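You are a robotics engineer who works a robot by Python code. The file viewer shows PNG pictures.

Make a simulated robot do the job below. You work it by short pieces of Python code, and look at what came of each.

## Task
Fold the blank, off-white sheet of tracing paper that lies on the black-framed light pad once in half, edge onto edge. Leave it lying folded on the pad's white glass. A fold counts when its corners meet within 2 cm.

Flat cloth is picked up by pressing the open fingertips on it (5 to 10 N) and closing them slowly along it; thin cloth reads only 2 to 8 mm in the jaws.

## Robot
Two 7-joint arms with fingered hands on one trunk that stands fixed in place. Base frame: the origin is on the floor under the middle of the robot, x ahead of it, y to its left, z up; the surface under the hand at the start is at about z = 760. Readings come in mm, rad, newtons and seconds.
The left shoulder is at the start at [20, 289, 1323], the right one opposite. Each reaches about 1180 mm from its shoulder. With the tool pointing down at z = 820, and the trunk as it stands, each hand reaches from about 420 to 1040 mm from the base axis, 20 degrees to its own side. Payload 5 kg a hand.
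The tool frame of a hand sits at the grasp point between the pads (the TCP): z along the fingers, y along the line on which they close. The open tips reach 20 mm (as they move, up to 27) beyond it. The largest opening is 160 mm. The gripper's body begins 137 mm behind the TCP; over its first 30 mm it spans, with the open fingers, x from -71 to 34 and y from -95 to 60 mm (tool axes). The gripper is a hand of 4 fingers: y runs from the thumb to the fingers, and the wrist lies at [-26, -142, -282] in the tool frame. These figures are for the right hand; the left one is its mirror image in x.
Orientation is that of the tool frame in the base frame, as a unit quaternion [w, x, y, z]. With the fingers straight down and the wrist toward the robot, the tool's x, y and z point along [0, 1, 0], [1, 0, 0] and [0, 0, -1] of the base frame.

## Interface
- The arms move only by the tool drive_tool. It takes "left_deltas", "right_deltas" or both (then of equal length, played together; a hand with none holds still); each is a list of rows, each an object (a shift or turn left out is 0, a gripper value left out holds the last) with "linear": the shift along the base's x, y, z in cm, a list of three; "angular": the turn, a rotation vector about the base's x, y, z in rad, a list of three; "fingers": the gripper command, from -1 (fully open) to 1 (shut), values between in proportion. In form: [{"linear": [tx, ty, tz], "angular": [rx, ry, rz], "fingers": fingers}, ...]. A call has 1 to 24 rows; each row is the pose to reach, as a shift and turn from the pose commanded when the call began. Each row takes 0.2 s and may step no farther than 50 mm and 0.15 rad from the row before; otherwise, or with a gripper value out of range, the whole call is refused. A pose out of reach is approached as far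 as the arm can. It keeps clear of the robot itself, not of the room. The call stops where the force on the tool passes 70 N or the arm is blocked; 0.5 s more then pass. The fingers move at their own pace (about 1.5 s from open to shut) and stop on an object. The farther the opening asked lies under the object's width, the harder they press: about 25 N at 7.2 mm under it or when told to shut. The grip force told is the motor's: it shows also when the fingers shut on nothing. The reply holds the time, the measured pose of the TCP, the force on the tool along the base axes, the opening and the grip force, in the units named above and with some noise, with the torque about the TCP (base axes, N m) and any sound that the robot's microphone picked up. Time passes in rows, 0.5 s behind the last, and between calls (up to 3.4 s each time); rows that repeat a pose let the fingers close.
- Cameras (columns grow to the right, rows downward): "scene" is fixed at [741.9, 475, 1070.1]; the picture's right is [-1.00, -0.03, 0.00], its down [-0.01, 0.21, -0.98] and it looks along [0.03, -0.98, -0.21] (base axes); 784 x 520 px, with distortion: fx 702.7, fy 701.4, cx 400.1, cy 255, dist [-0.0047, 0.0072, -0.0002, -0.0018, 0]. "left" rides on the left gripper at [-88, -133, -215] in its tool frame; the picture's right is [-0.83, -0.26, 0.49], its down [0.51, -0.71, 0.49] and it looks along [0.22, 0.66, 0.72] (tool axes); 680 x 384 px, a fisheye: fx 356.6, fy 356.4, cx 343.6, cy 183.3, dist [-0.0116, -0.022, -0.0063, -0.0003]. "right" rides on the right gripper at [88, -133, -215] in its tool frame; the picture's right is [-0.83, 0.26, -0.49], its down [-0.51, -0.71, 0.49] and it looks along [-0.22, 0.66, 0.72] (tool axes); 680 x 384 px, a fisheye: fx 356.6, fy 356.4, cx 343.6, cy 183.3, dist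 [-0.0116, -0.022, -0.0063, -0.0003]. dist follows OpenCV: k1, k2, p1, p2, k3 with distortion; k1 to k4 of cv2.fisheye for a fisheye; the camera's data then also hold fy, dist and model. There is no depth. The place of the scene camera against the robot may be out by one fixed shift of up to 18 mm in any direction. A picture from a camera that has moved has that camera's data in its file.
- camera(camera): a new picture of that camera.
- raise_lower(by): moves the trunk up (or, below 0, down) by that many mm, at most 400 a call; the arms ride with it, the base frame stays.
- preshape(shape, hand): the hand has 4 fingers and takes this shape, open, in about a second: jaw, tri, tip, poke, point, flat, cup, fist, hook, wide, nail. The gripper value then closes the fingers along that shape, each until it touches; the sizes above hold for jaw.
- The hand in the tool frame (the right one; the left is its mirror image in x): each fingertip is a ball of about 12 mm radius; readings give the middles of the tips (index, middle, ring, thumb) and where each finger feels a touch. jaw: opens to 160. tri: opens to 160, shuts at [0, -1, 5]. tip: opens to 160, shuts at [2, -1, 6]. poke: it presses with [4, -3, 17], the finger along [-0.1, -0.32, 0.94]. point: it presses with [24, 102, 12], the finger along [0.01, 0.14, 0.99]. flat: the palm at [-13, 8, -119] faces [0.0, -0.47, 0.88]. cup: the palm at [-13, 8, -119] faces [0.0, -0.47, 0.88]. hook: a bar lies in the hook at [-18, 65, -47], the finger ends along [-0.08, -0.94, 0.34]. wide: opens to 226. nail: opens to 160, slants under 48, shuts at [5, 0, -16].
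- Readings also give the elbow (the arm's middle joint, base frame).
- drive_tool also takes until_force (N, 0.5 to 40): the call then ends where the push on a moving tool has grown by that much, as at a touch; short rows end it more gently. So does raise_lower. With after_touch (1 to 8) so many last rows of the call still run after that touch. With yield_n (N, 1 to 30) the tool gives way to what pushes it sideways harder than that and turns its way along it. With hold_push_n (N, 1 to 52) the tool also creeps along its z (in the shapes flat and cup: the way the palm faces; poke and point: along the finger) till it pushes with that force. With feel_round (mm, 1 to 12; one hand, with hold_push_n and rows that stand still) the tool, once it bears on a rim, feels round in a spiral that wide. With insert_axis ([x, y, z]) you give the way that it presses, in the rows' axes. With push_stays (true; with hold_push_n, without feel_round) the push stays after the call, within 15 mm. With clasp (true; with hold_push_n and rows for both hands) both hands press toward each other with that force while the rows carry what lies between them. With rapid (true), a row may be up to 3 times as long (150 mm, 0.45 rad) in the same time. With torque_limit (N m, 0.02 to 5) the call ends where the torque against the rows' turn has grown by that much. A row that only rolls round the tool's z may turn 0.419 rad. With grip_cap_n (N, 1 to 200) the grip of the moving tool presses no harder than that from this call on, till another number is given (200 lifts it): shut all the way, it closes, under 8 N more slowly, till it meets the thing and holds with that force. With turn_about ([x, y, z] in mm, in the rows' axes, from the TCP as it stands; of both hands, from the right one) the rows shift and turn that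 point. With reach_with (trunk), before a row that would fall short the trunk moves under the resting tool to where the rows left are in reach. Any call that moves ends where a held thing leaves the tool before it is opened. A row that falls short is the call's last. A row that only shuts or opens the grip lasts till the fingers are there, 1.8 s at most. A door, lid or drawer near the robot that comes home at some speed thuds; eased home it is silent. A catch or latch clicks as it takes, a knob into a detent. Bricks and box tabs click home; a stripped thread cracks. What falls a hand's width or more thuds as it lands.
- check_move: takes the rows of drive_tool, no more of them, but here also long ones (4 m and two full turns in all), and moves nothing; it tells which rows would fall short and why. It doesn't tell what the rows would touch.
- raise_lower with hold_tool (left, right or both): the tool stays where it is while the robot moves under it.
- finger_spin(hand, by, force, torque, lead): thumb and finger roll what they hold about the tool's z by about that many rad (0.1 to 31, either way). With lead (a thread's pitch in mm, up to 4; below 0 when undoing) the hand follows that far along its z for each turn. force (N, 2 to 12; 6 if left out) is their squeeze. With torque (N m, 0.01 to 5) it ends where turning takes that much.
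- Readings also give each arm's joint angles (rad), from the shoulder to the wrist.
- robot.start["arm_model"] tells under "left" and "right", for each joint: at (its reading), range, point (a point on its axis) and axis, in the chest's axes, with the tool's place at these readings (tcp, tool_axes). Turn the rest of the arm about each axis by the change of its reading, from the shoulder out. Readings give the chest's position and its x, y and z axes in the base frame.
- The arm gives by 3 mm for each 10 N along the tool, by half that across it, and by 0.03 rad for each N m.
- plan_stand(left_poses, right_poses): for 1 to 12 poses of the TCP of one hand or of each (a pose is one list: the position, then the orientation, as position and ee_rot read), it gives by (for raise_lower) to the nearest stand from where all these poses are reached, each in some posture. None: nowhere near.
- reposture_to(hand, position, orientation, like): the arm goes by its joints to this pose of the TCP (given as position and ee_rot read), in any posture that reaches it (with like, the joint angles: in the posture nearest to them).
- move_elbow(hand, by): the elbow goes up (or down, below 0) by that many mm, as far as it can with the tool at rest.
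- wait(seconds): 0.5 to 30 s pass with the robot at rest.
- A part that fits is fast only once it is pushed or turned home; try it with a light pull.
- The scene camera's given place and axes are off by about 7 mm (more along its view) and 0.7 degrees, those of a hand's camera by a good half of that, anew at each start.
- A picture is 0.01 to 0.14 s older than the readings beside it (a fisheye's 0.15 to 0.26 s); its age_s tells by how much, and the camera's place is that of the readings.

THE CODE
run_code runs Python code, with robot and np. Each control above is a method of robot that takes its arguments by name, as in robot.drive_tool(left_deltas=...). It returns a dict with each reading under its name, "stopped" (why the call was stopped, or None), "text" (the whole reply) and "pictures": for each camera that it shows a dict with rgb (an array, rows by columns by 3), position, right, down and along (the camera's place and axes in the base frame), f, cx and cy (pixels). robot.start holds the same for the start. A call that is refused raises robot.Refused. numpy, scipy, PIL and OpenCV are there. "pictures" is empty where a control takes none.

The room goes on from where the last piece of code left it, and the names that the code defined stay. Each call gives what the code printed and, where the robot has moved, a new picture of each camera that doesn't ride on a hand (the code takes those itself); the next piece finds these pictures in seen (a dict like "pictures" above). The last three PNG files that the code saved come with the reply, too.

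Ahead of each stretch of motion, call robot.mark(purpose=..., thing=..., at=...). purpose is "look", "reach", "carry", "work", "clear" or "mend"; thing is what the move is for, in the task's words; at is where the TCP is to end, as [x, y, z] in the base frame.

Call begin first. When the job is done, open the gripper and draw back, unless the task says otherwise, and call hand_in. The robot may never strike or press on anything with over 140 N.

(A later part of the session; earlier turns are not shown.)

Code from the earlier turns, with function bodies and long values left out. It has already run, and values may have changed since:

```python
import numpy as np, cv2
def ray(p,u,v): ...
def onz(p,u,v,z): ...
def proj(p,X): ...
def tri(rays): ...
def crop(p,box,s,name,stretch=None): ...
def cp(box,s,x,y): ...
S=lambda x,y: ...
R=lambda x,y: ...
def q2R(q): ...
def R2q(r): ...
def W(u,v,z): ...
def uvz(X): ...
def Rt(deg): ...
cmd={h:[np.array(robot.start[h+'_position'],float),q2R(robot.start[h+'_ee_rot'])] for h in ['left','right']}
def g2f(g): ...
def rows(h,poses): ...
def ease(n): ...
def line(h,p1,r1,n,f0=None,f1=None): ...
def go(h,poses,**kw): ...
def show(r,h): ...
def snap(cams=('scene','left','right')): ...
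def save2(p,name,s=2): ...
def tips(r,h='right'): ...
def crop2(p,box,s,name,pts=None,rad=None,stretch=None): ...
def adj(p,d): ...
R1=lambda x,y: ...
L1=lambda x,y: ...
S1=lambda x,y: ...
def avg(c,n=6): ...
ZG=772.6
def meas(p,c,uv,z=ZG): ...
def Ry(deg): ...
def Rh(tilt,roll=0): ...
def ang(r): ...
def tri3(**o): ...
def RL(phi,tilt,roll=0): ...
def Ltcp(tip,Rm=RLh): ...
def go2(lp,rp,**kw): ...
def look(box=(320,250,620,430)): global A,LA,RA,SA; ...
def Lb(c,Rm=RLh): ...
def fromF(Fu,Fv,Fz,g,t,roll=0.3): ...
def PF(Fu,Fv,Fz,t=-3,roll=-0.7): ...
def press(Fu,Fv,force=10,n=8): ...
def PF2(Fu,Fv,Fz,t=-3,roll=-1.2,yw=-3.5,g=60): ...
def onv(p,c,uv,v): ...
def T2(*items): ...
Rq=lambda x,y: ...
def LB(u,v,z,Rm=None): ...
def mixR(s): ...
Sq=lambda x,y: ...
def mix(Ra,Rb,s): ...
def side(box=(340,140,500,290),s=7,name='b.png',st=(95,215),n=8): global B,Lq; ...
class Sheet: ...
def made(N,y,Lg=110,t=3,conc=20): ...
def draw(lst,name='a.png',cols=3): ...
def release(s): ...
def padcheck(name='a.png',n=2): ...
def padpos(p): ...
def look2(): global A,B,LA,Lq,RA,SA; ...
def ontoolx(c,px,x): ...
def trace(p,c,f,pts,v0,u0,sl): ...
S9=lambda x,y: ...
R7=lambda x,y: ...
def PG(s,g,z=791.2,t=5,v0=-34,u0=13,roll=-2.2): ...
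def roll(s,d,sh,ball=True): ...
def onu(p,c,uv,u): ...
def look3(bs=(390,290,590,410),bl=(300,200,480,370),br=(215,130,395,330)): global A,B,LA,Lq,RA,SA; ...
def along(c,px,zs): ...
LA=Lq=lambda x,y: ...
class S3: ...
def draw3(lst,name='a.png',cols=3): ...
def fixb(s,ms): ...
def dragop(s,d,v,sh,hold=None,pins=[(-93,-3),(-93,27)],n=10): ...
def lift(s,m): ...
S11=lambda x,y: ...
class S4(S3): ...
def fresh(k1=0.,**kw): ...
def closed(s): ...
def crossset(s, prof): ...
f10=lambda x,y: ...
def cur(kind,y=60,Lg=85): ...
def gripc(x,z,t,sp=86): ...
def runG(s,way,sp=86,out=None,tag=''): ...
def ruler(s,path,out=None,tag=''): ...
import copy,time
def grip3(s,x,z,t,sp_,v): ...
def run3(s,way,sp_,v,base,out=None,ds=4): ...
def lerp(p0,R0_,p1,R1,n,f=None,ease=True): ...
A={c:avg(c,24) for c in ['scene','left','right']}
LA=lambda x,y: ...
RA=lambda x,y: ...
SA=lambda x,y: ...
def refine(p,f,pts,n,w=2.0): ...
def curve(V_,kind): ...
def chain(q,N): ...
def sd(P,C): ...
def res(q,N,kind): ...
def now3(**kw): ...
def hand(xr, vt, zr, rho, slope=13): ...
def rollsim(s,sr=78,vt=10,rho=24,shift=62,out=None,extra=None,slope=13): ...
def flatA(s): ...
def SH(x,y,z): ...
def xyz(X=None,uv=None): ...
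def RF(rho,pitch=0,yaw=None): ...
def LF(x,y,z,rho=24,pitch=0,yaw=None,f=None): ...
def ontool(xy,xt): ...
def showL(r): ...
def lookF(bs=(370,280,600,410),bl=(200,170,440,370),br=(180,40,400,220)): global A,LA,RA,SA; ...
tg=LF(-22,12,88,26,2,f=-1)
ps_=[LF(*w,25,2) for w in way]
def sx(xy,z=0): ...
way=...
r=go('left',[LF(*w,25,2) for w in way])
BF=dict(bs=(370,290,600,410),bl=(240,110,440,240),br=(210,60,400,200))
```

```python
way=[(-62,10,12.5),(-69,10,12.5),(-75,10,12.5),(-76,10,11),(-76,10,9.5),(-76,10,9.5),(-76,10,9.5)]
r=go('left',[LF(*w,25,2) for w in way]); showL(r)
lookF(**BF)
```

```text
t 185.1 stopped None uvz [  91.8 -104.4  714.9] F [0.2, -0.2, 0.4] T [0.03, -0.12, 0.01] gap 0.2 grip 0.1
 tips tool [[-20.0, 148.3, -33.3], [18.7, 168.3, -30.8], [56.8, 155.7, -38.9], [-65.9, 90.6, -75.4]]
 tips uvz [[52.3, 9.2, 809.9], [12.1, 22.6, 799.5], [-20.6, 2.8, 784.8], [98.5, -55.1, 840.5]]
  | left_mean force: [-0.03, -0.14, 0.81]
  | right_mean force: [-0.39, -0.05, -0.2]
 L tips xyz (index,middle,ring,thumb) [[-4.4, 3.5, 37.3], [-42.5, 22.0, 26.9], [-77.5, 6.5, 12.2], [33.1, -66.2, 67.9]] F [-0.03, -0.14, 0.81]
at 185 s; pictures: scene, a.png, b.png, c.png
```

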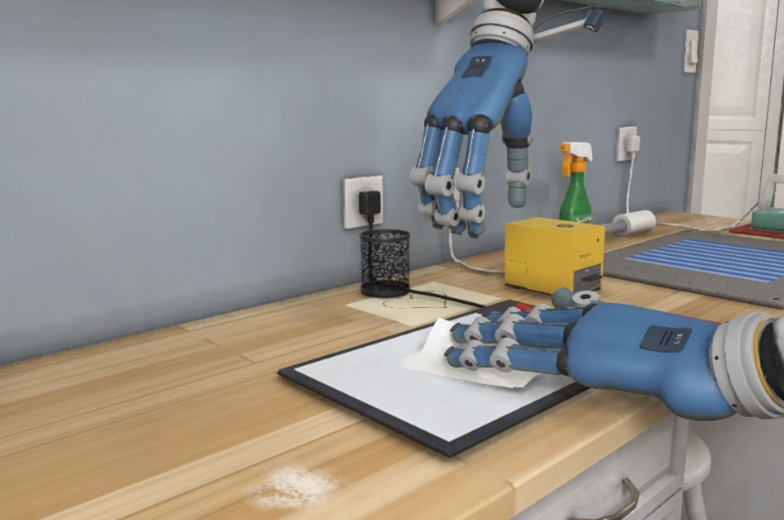

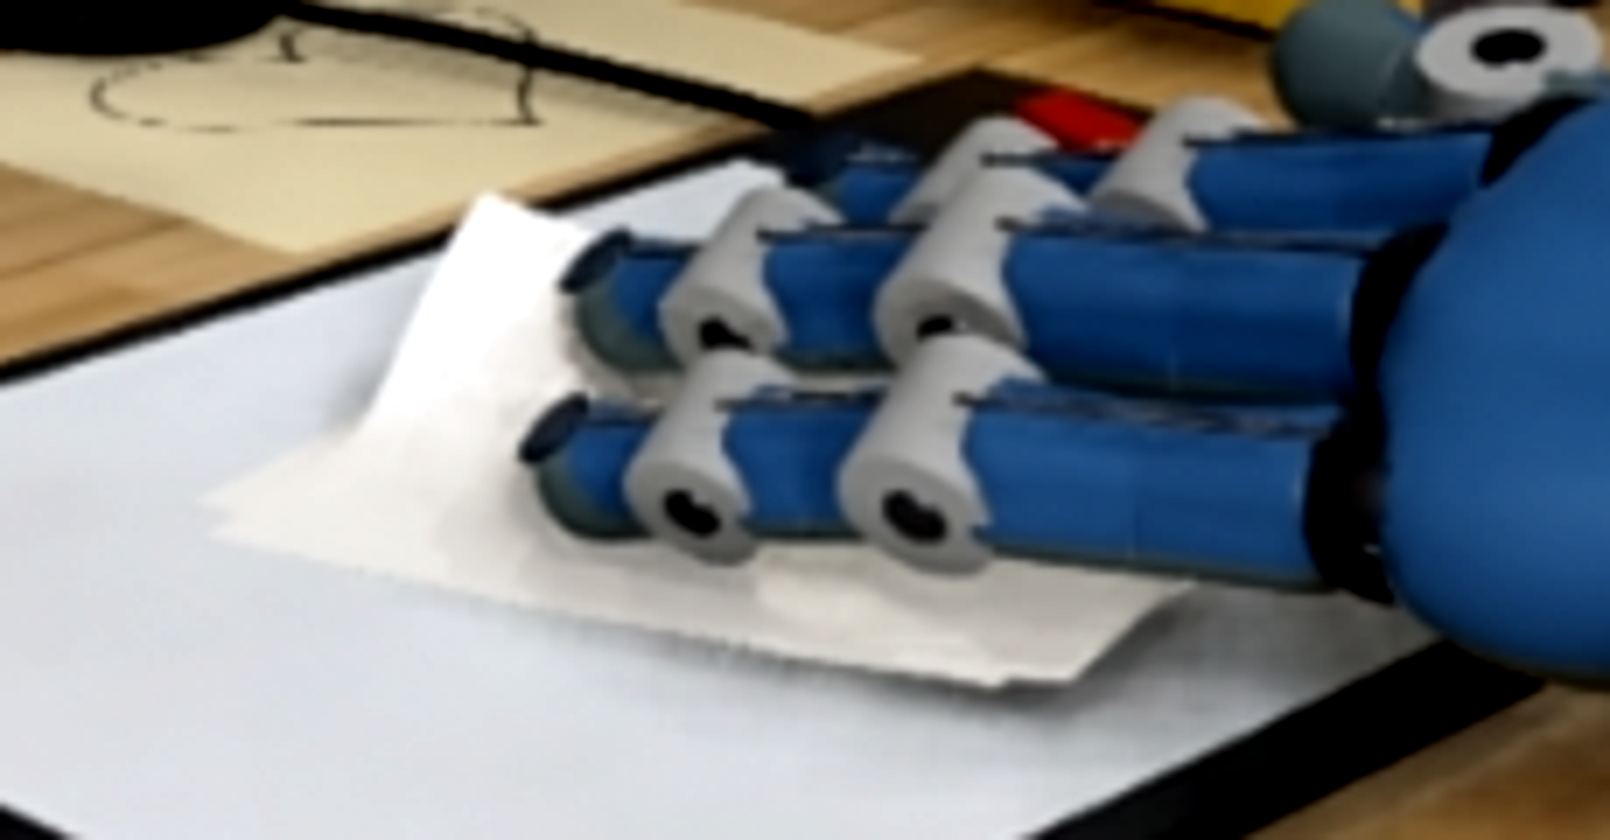

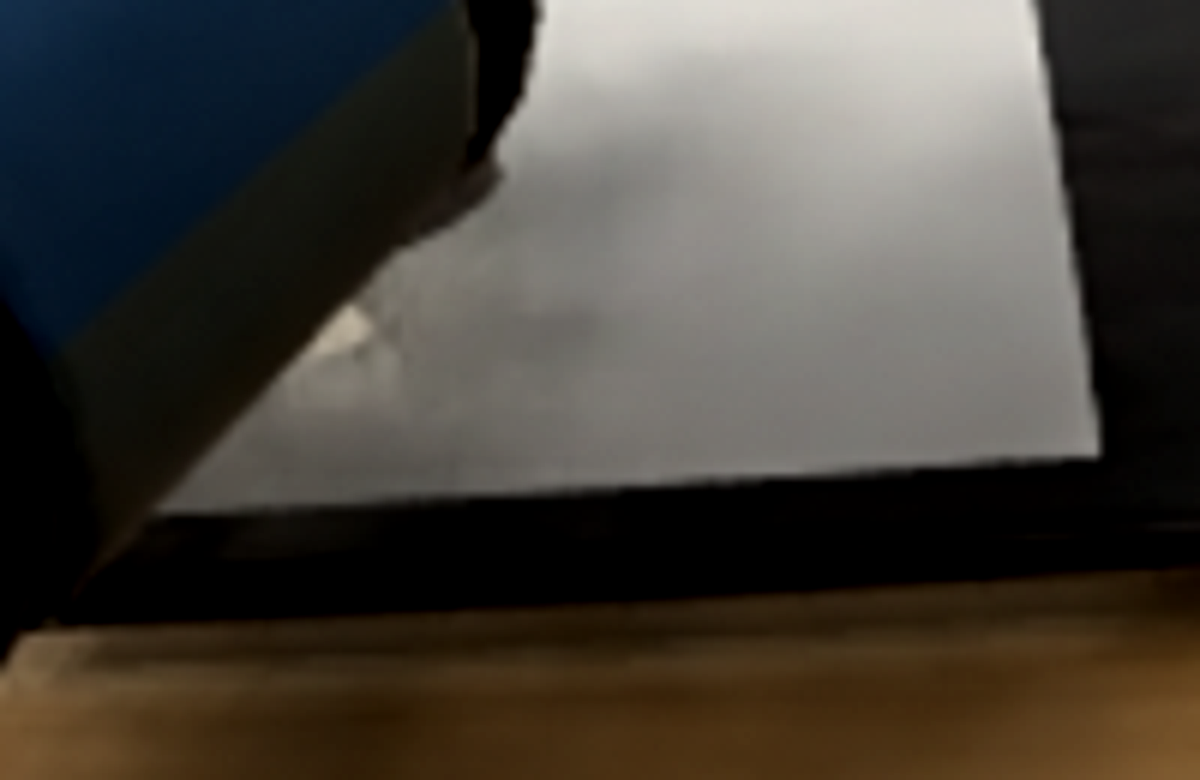

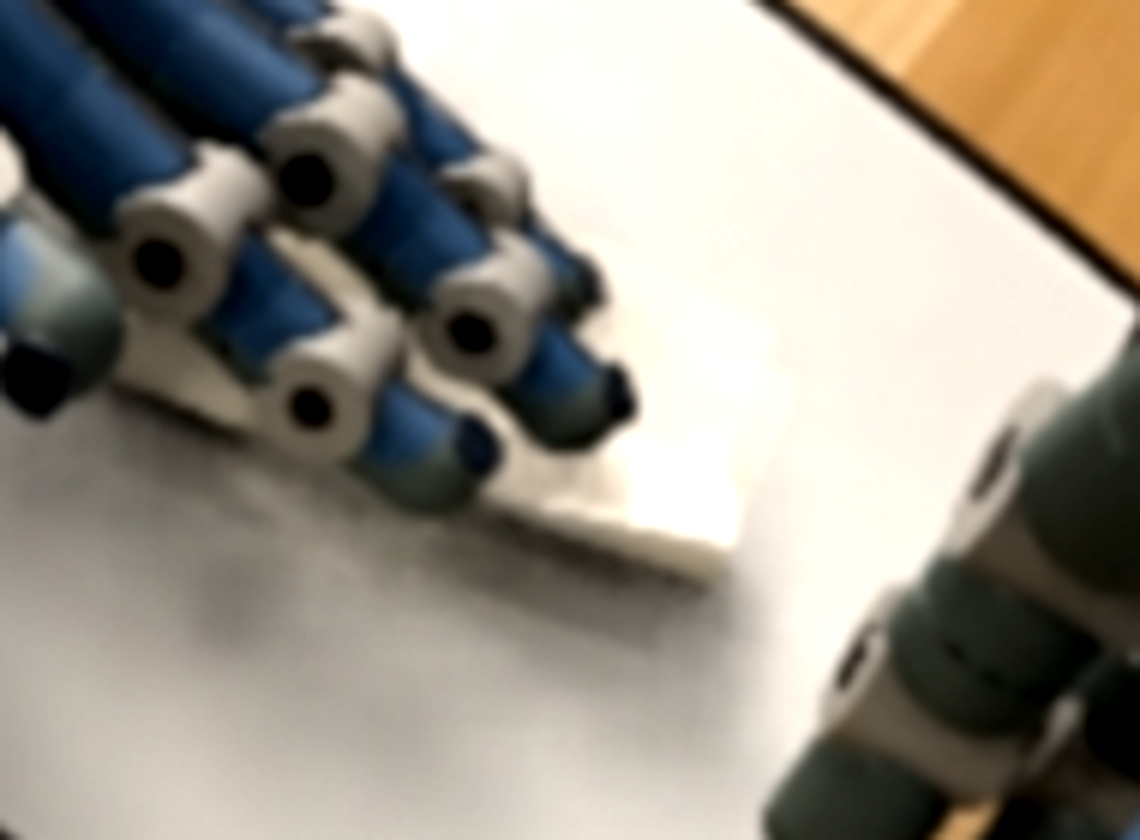

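```python
print('top far',sx((212,532),2),'bot far',sx((198,497),1),'bot near',sx((1000,688),3),'top near',sx((1072,682),6))
way=[(-76,10,8.3),(-74,10,8),(-71,10,8),(-68,10,8),(-65,10,8),(-62,10,8),(-60,10,8),(-60,10,8),(-60,10,8)]
r=go('left',[LF(*w,25,2) for w in way]); showL(r)
def lookG():
    global A,SA,LA,RA
    bs=(380,300,600,400); bl=(250,110,400,210); br=(210,60,400,200)
    A={c:avg(c,10) for c in ['scene','left','right']}
    crop2(A['scene'],bs,8,'a.png',stretch=(140,240)); SA=lambda x,y:cp(bs,8,x,y)
    crop2(A['left'],bl,6,'b.png',stretch=(40,215)); LA=lambda x,y:cp(bl,6,x,y)
    crop2(A['right'],br,6,'c.png',stretch=(110,255)); RA=lambda x,y:cp(br,6,x,y)
lookG()
```

```text
top far [-115.1   57.2    2. ] bot far [-102.3   70.4    1. ] bot near [-94.9 -75.1   3. ] top near [-92.7 -85.8   6. ]
t 187.4 stopped None uvz [ 106.2 -102.4  712.9] F [1.5, 2.3, 3.8] T [-0.08, -0.35, 0.24] gap 0.2 grip 0.0
 tips tool [[-20.0, 148.3, -33.3], [18.7, 168.3, -30.8], [56.6, 155.9, -37.8], [-65.9, 90.6, -75.4]]
 tips uvz [[66.2, 10.4, 808.7], [25.9, 23.6, 798.4], [-6.2, 4.4, 782.8], [112.7, -53.9, 838.8]]
  | left_mean force: [1.49, 1.13, 3.08]
  | right_mean force: [-0.38, 0.07, -0.05]
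 L tips xyz (index,middle,ring,thumb) [[9.6, 2.9, 36.1], [-28.7, 21.2, 25.8], [-63.0, 6.3, 10.2], [47.4, -66.9, 66.2]] F [1.49, 1.13, 3.08]
at 187 s; pictures: scene, a.png, b.png, c.png
```

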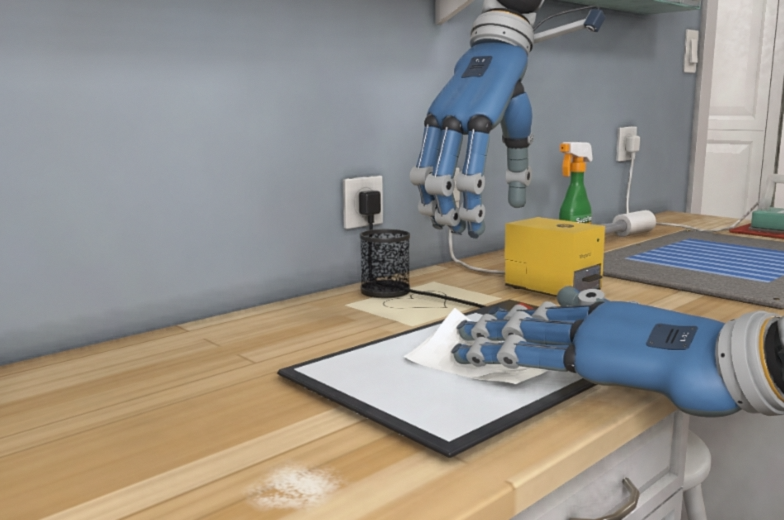

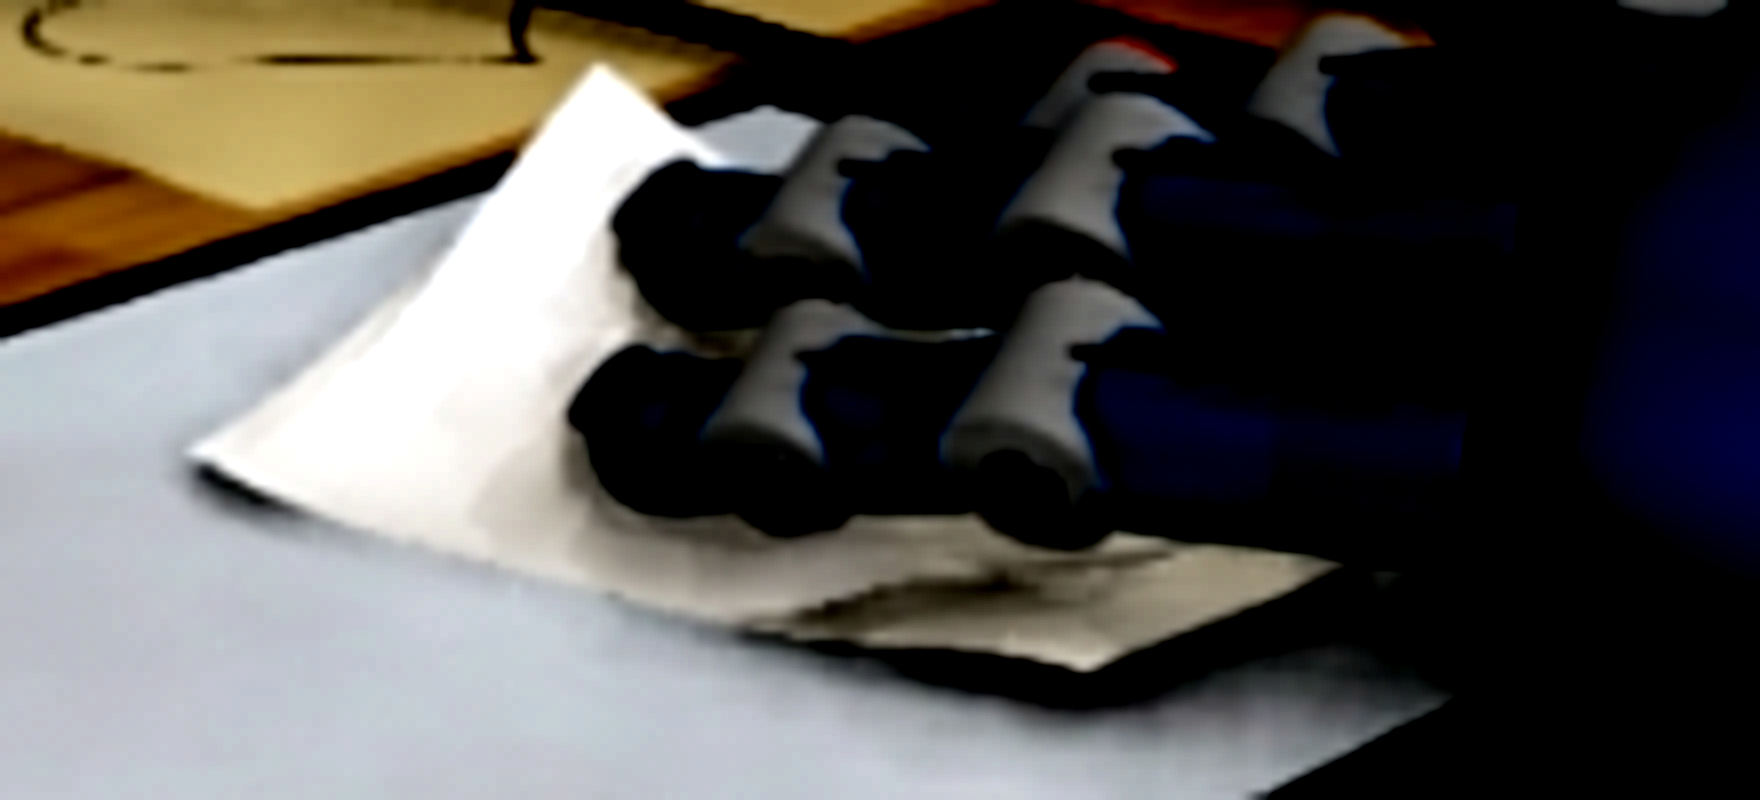

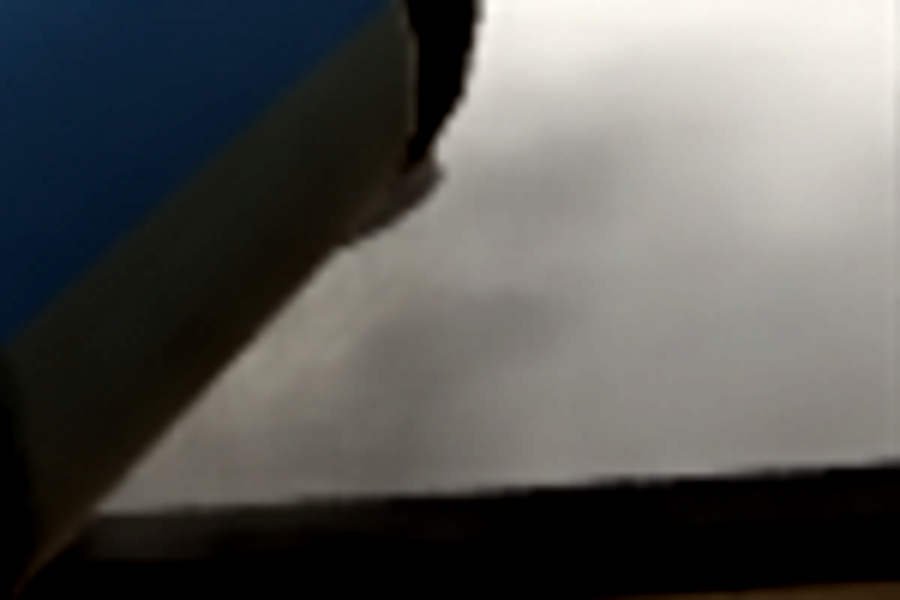

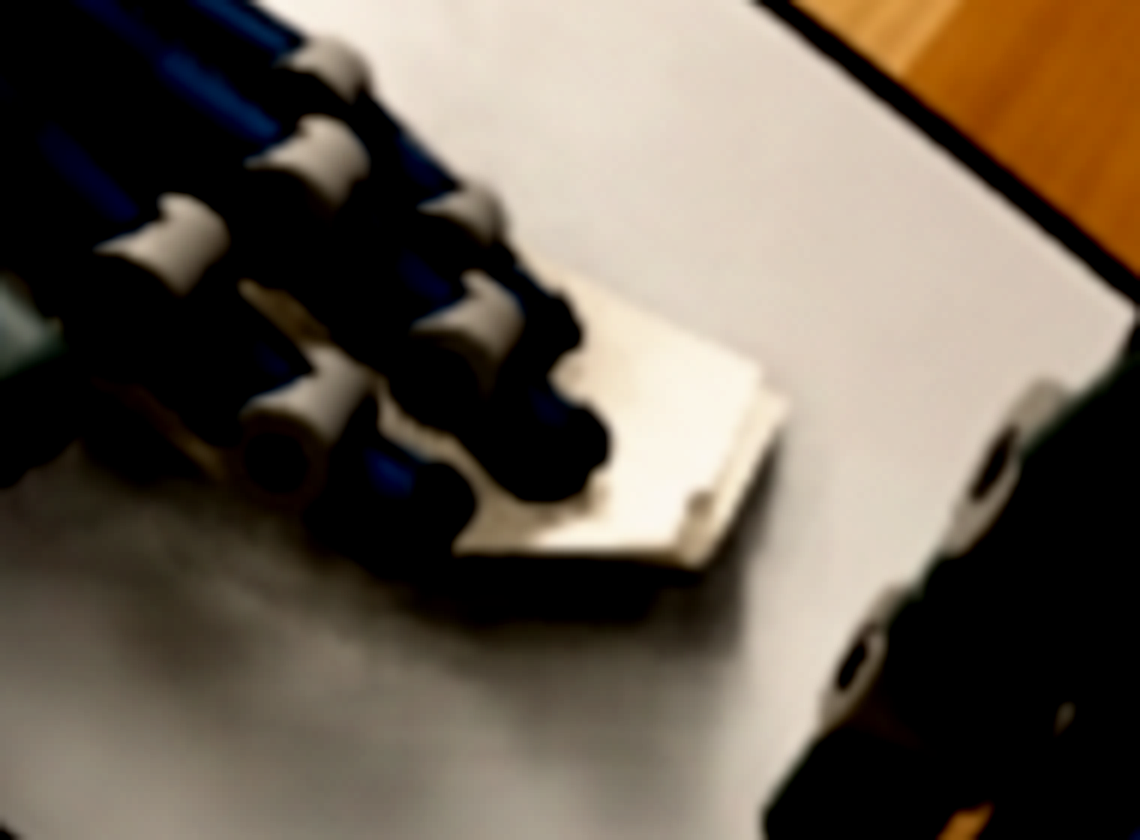

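```python
def t3(**o): X,e=tri3(**o); return xyz(uv=X),e
print('far apex',t3(scene=(600,65),right=(695,565)),'top far',t3(scene=(190,455),right=(762,368)))
for z in (2,8,14): print('bot far',xyz(meas(A['right'],'right',RA(793,400),ZG+z)),'bot near',sx((1085,670),z),'mid edge',sx((600,592),z))
crop2(A['scene'],(440,335,570,395),14,'a.png',stretch=(90,230))
crop2(A['scene'],(395,300,490,380),14,'b.png',stretch=(170,255))
crop2(A['right'],(270,95,355,165),14,'c.png',stretch=(120,255))
```

```text
far apex (array([-7.3, 59.4, 44.7]), [2.1, 2.1]) top far (array([-97.4,  63.6,   4.8]), [2.5, 2.5])
bot far [-94.4  71.9   2. ] bot near [-80.5 -70.2   2. ] mid edge [-97.1  -4.6   2. ]
bot far [-89.3  70.9   8. ] bot near [-93.2 -77.2   8. ] mid edge [-109.5  -13.     8. ]
bot far [-84.2  69.8  14. ] bot near [-105.8  -84.3   14. ] mid edge [-121.8  -21.4   14. ]
at 187 s; pictures: a.png, b.png, c.png
```

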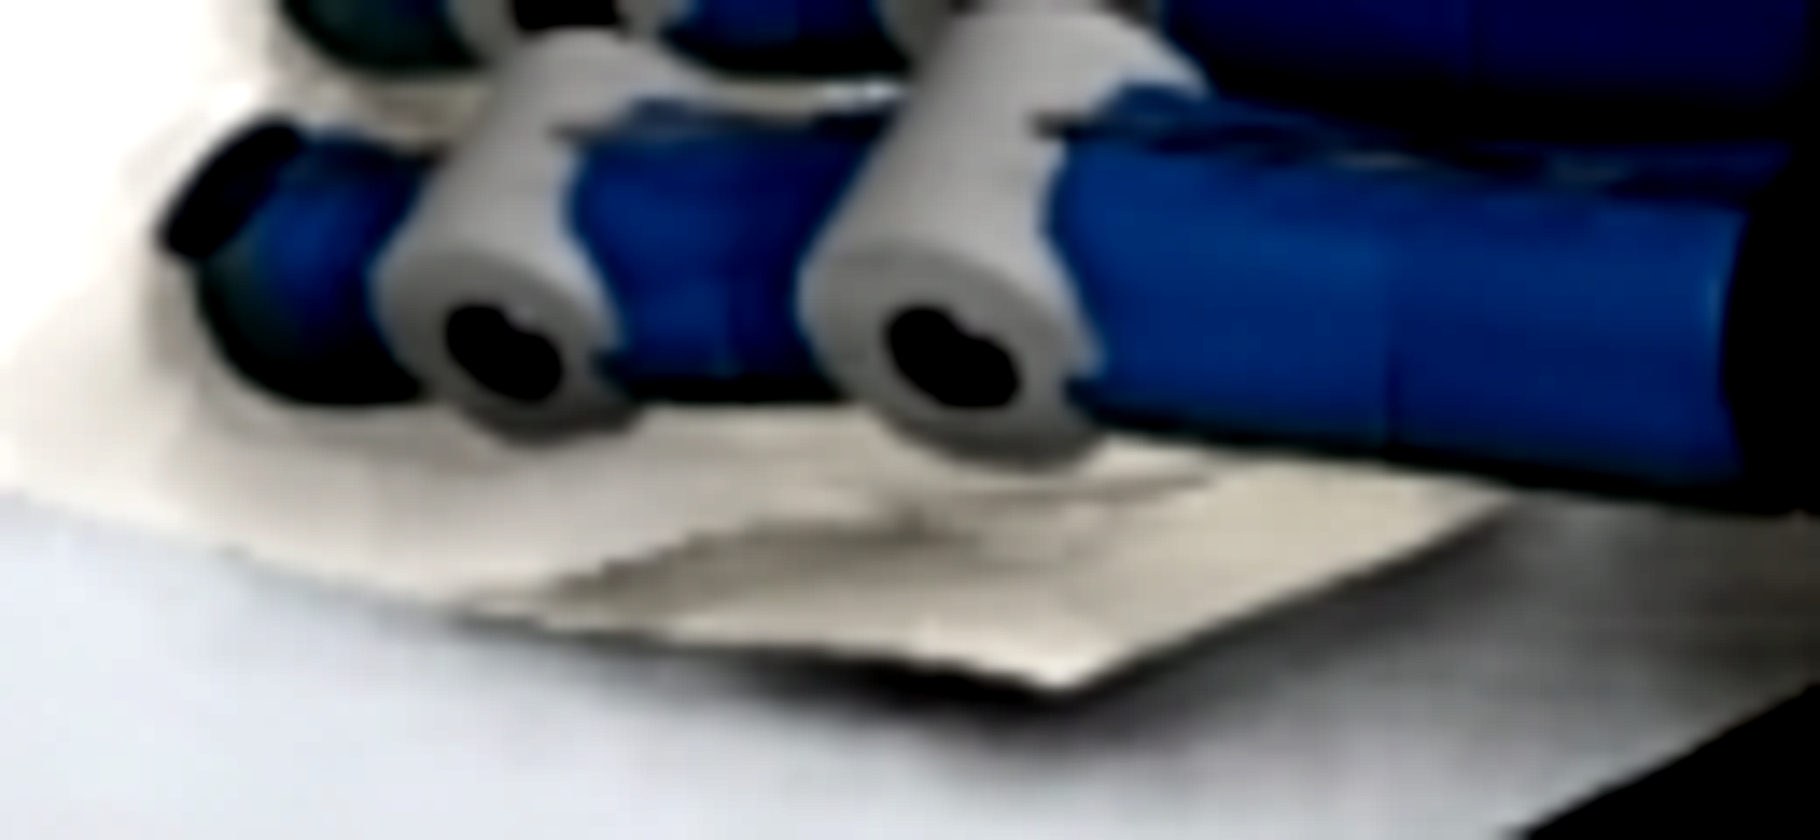

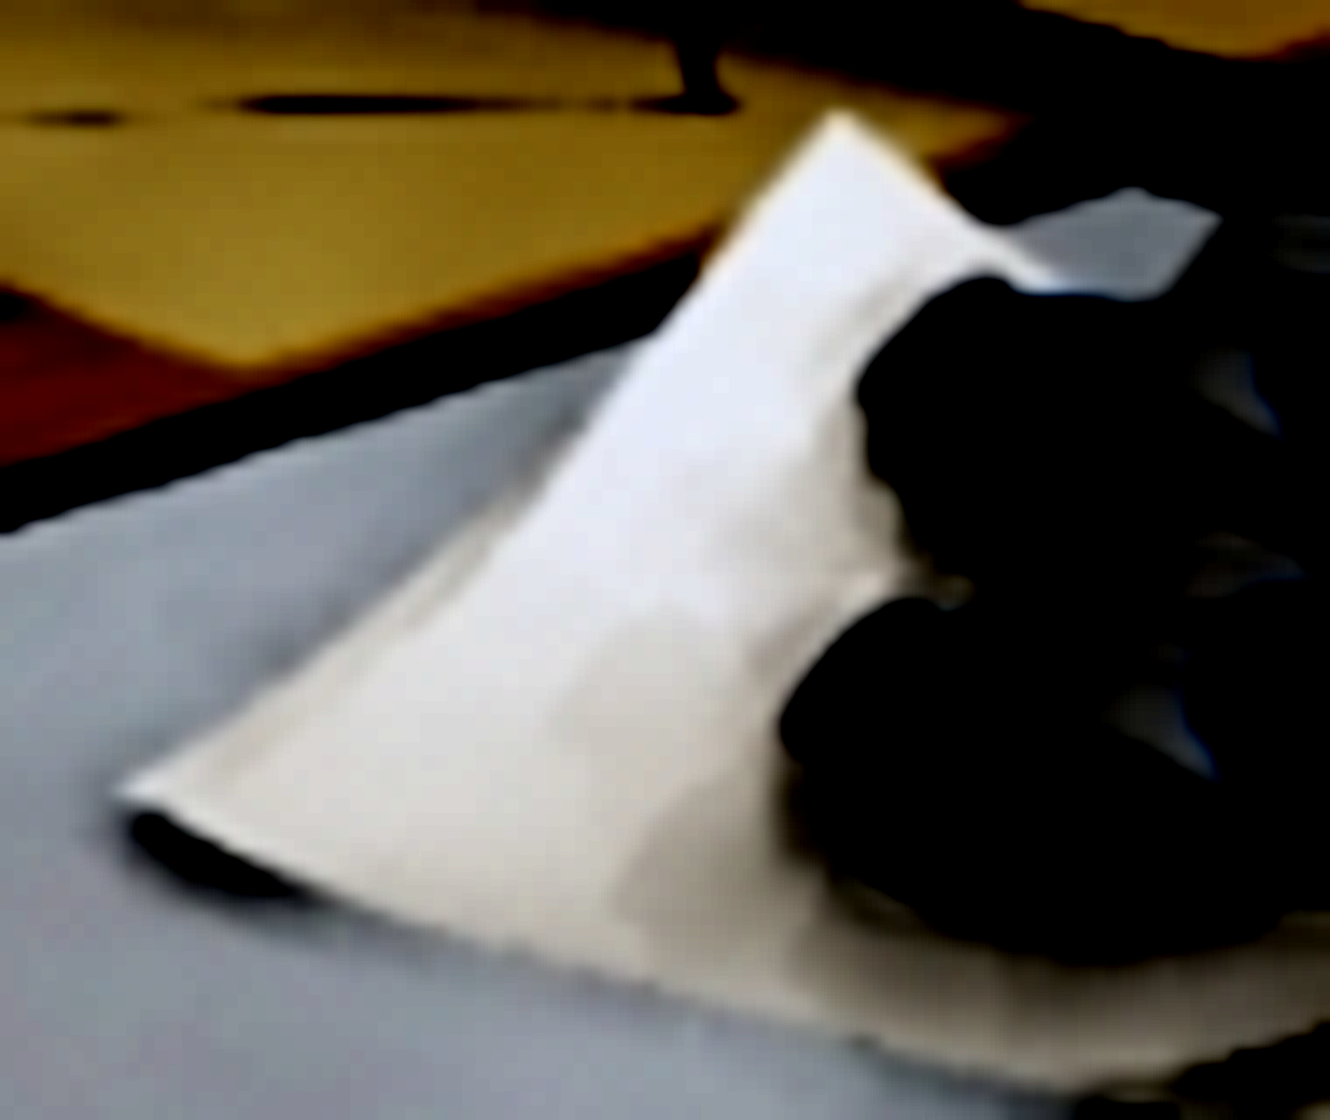

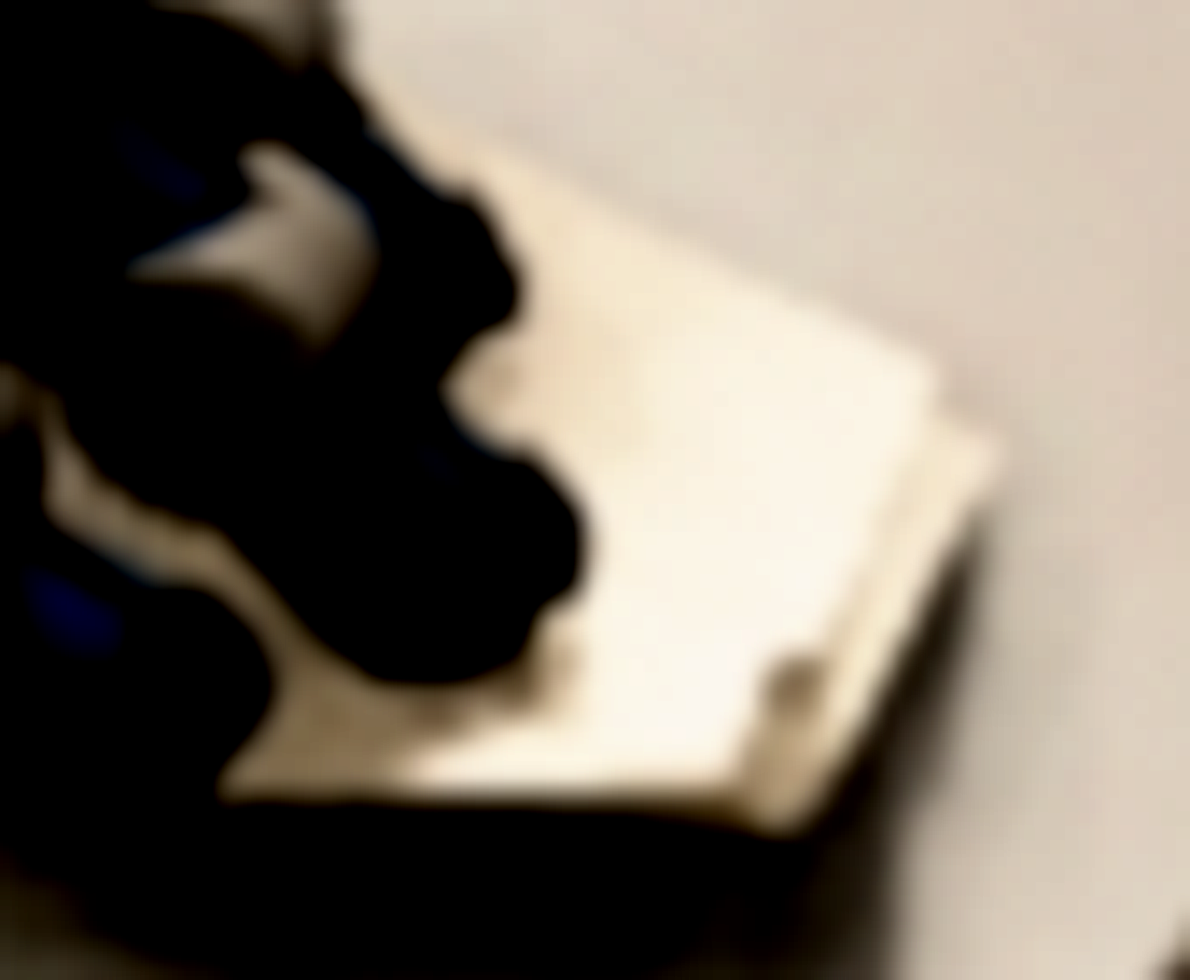

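```python
def chainballs(x,z,y0=-90,y1=40,slope=8): return [(x,y,z+12+(y1-y)*np.tan(np.radians(slope))) for y in np.arange(y1,y0,-9.)]
def proc1(s,way,sp_=86,v=-8,xp=-60,out=None,xr=(8,26),y1=45):
    base=[s.pin((xp,0),(xp,0,0.)),s.pin((xp,-25),(xp,-25,None))]
    def rec(t):
        if out is not None: out.append((t+'\n'+'\n'.join(str(k)+str(s.rests(k)) for k in range(-2,6)),s,s.X.copy()))
    P=s.at((sp_,v)); run3(s,[(P[0],P[2],-28)]+way,sp_,v,base,out)
    x,z,t=way[-1]; gp,gb=grip3(s,x,z,t,sp_,v); xf=gb[1][0]; base=[s.pin((xf,v+19),(xf,v+19,0.)),s.pin((xf,v-10),(xf,v-10,None))]
    s.pins=base+gp; s.step(40); rec('left out')
    for k in np.linspace(0,1,12): s.balls=gb+chainballs(xr[0]+(xr[1]-xr[0])*k+14*(1-k),48-45*k,y1=y1); s.step(25)
    rec('flat'); return s
s0=now3(y=58,Lg=95.); print(s0.corners())
out=[]; s=copy.deepcopy(s0)
proc1(s,[(-10,85,-5),(50,69,20),(82,26,25),(50,68,10),(0,83,-35),(-10,55,-40),(-14,35,-35),(-14,22,-30)],out=out); draw3(out,'a.png',4)
```

```text
[[35.0, -2.0, 74.0], [37.0, -2.0, 79.0]]
at 187 s; pictures: none, as the robot has not moved
```

```python
print(len(out)); draw3(out[:6],'a.png',3); draw3(out[6:],'b.png',3)
for o in out: print(o[0].replace('\n',' | '))
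```

```text
10
[-10  85  -5] | -1[10, 10, 10, 10, 10, 10, 10, 10, 10] | 0[118, 118, 118, 118, 118, 118, 118, 118, 118] | 1[56, 56, 0, 0, 0, 0, 0, 0, 0] | 2[-15, -15, 0, 0, 0, 0, 0, 0, 0] | 3[-30, -30, -30, -30, -30, -30, -30, -30, -30] | 4[0, 0, 0, 0, 0, 0, 0, 0, 0]
[50 69 20] | -1[10, 10, 10, 10, 10, 10, 10, 10, 10] | 0[118, 118, 118, 118, 118, 118, 118, 118, 118] | 1[56, 56, 0, 0, 0, 0, 0, 0, 0] | 2[-15, -15, 0, 0, 0, 0, 0, 0, 0] | 3[-30, -30, -30, -30, -30, -30, -30, -30, -30] | 4[0, 0, 0, 0, 0, 0, 0, 0, 0]
[82 26 25] | -1[10, 10, 10, 10, 10, 10, 10, 10, 10] | 0[97, 103, 108, 111, 112, 114, 116, 118, 118] | 1[56, 56, 0, 0, 0, 0, 0, 0, 0] | 2[-15, -15, 0, 0, 0, 0, 0, 0, 0] | 3[-30, -30, -30, -30, -30, -30, -30, -30, -30] | 4[0, 0, 0, 0, 0, 0, 0, 0, 0]
[50 68 10] | -1[10, 10, 10, 10, 10, 10, 10, 10, 10] | 0[97, 103, 108, 111, 112, 114, 116, 118, 118] | 1[56, 56, 0, 0, 0, 0, 0, 0, 0] | 2[-15, -15, 0, 0, 0, 0, 0, 0, 0] | 3[-30, -30, -30, -30, -30, -30, -30, -30, -30] | 4[0, 0, 0, 0, 0, 0, 0, 0, 0]
[  0  83 -35] | -1[10, 10, 10, 10, 10, 10, 10, 10, 10] | 0[97, 103, 108, 111, 112, 114, 116, 118, 118] | 1[56, 56, 0, 0, 0, 0, 0, 0, 0] | 2[-15, -15, 0, 0, 0, 0, 0, 0, 0] | 3[-30, -30, -30, -30, -30, -30, -30, -30, -30] | 4[0, 0, 0, 0, 0, 0, 0, 0, 0]
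[-10  55 -40] | -1[10, 10, 10, 10, 10, 10, 10, 10, 10] | 0[97, 103, 108, 111, 112, 114, 116, 118, 118] | 1[56, 56, 0, 0, 0, 0, 0, 0, 0] | 2[-27, -29, -26, -17, -8, 0, 0, 0, 0] | 3[-30, -30, -30, -30, -30, -30, -30, -30, -30] | 4[0, 0, 0, 6, 0, 0, 0, 0, 0]
[-14  35 -35] | -1[10, 10, 10, 10, 10, 10, 10, 10, 10] | 0[97, 103, 108, 111, 112, 114, 116, 118, 118] | 1[56, 56, 0, 0, 0, 0, 0, 0, 0] | 2[-65, -62, -56, -45, -34, -21, -9, 0, 0] | 3[-30, -30, -30, -30, -34, -36, -36, -33, -32] | 4[0, 0, 5, 20, 10, 0, 0, 0, 0]
[-14  22 -30] | -1[10, 10, 10, 10, 10, 10, 10, 10, 10] | 0[97, 103, 108, 111, 112, 114, 116, 118, 118] | 1[56, 56, 51, 47, 40, 30, 17, 5, 0] | 2[-65, -62, -56, -45, -34, -21, -9, 0, 0] | 3[-77, -91, -106, -111, -113, -108, -104, -96, -88] | 4[0, 0, 11, 25, 15, 0, 0, 0, 0]
left out | -2[0, 0, 0, 0, 0, 0, 0, 0, 0] | -1[10, 10, 10, 10, 10, 10, 10, 10, 10] | 0[97, 103, 108, 111, 112, 114, 116, 118, 118] | 1[56, 56, 51, 47, 40, 30, 17, 5, 0] | 2[-65, -62, -56, -45, -34, -21, -9, 0, 0] | 3[-81, -94, -108, -112, -113, -109, -105, -98, -92] | 4[0, 0, 11, 25, 15, 0, 0, 0, 0] | 5[0, 0, 0, 0, 0, 0, 0, 0, 0]
flat | -2[0, 0, 0, 0, 0, 0, 0, 0, 0] | -1[10, 10, 10, 10, 10, 10, 10, 10, 10] | 0[97, 103, 108, 111, 112, 114, 116, 118, 118] | 1[56, 56, 51, 47, 40, 30, 17, 5, 0] | 2[-65, -62, -56, -45, -34, -21, -9, 0, 0] | 3[-82, -94, -108, -112, -113, -109, -105, -98, -92] | 4[0, 0, 11, 25, 15, 0, 0, 0, 0] | 5[0, 0, 0, 0, 0, 0, 0, 0, 0]
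at 187 s; pictures: a.png, b.png
```

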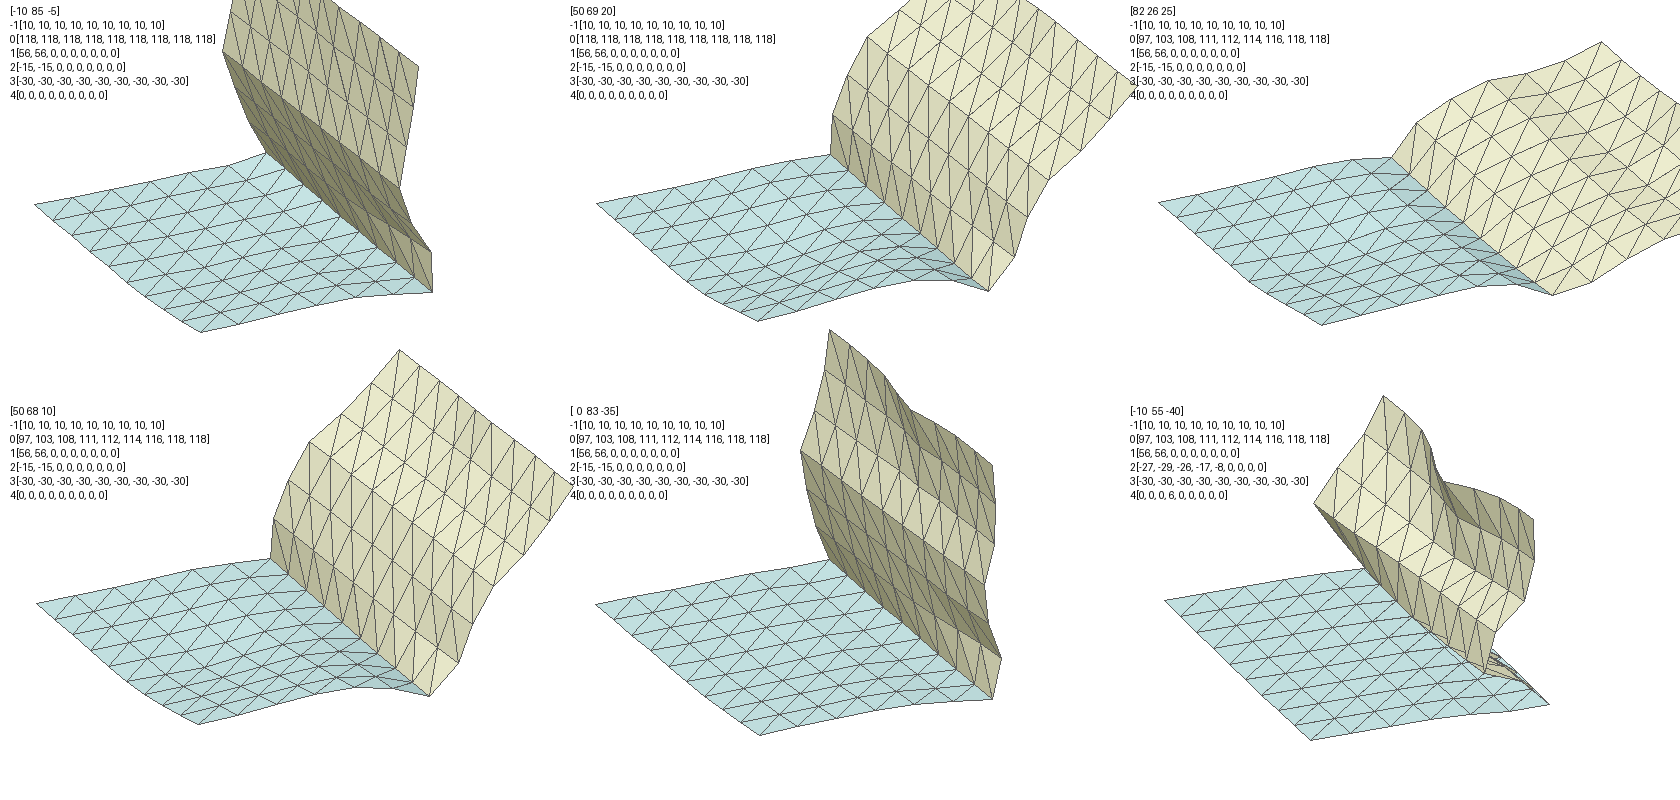

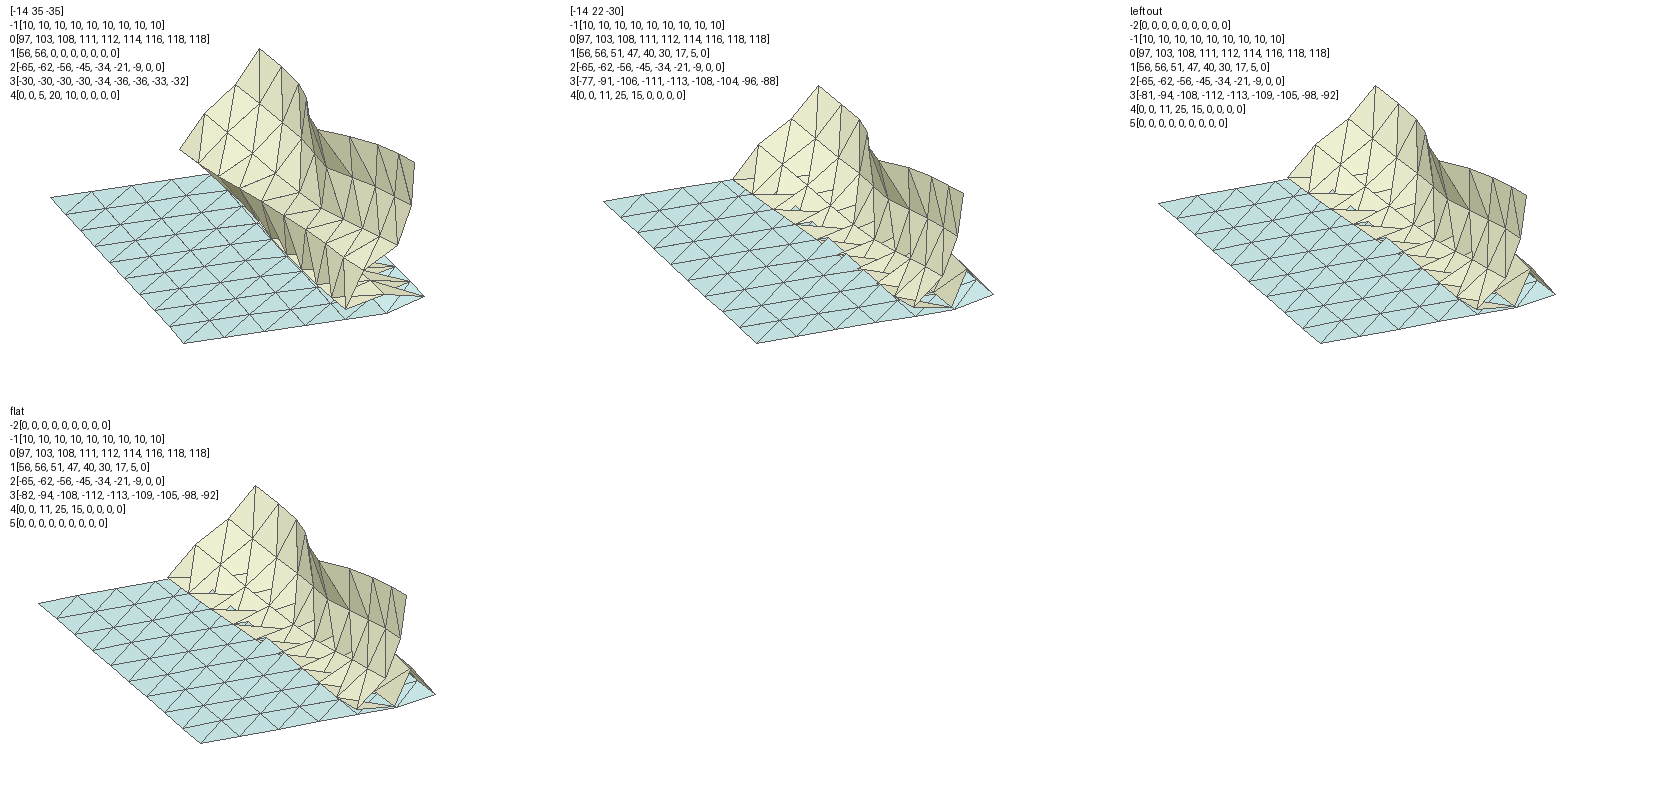

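```python
def recf(out,s,t):
    if out is not None: out.append((t+'\n'+'\n'.join(str(k)+str(s.rests(k)) for k in range(-3,5)),s,s.X.copy()))
def slide(s,sp_,v,t,x1,out=None,zp=None,clamp=True):
    zp=15+13*np.sin(np.radians(-t)) if zp is None else zp
    P=s.at((sp_,v)); x0=-np.sqrt(sp_**2*.93-zp**2)
    n=8
    for k in range(1,n+1):
        w=np.array([P[0],P[2],-35])*(1-k/n)+np.array([x0,zp,t])*k/n; p,s.balls=grip3(s,*w,sp_,v)
        s.pins=(p if clamp else p[:2])+[s.pin((-60,y),(-60,y,None)) for y in (-20,20)]; s.step(25)
    n=int(abs(x1-x0)/3)+1
    for x in np.linspace(x0,x1,n):
        p,s.balls=grip3(s,x,zp,t,sp_,v); xf=max(s.balls[1][0]+3,-99)
        s.pins=(p if clamp else p[:2])+[s.pin((xf,v+19),(xf,v+19,0.)),s.pin((xf,v-10),(xf,v-10,None))]; s.step(25)
    recf(out,s,'slid %.0f'%x1)
def ceil(s,x,z,y1,out=None,slope=8,z0=45,dx=0):
    gb=s.balls[:4]
    for zz in np.linspace(z0,z,11): s.balls=gb+chainballs(x+dx*(zz-z)/(z0-z),zz,y1=y1,slope=slope); s.step(25)
    recf(out,s,'ceil')
    for zz in np.linspace(z,z0,5): s.balls=gb+chainballs(x,zz,y1=y1,slope=slope); s.step(25)
def rel(s,out=None):
    s.balls=[]; keep=s.pins[-2:]; s.pins=keep
    for _ in range(3): s.step(60)
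    c=s.free(); recf(out,s,'free '+str(c)); return c
out=[]
s=copy.deepcopy(s0); slide(s,52,-12,-35,-78,out); ceil(s,-36,8,45,out); print('neg',rel(s,out))
s=copy.deepcopy(s0); slide(s,52,-12,-45,-16,out); print('pos',rel(s,out))
draw3(out,'a.png',3)
```

```text
neg [[2.0, -3.0, 34.0], [-2.0, -3.0, 36.0]]
pos [[25.0, -3.0, 61.0], [26.0, -3.0, 71.0]]
at 187 s; pictures: a.png
```

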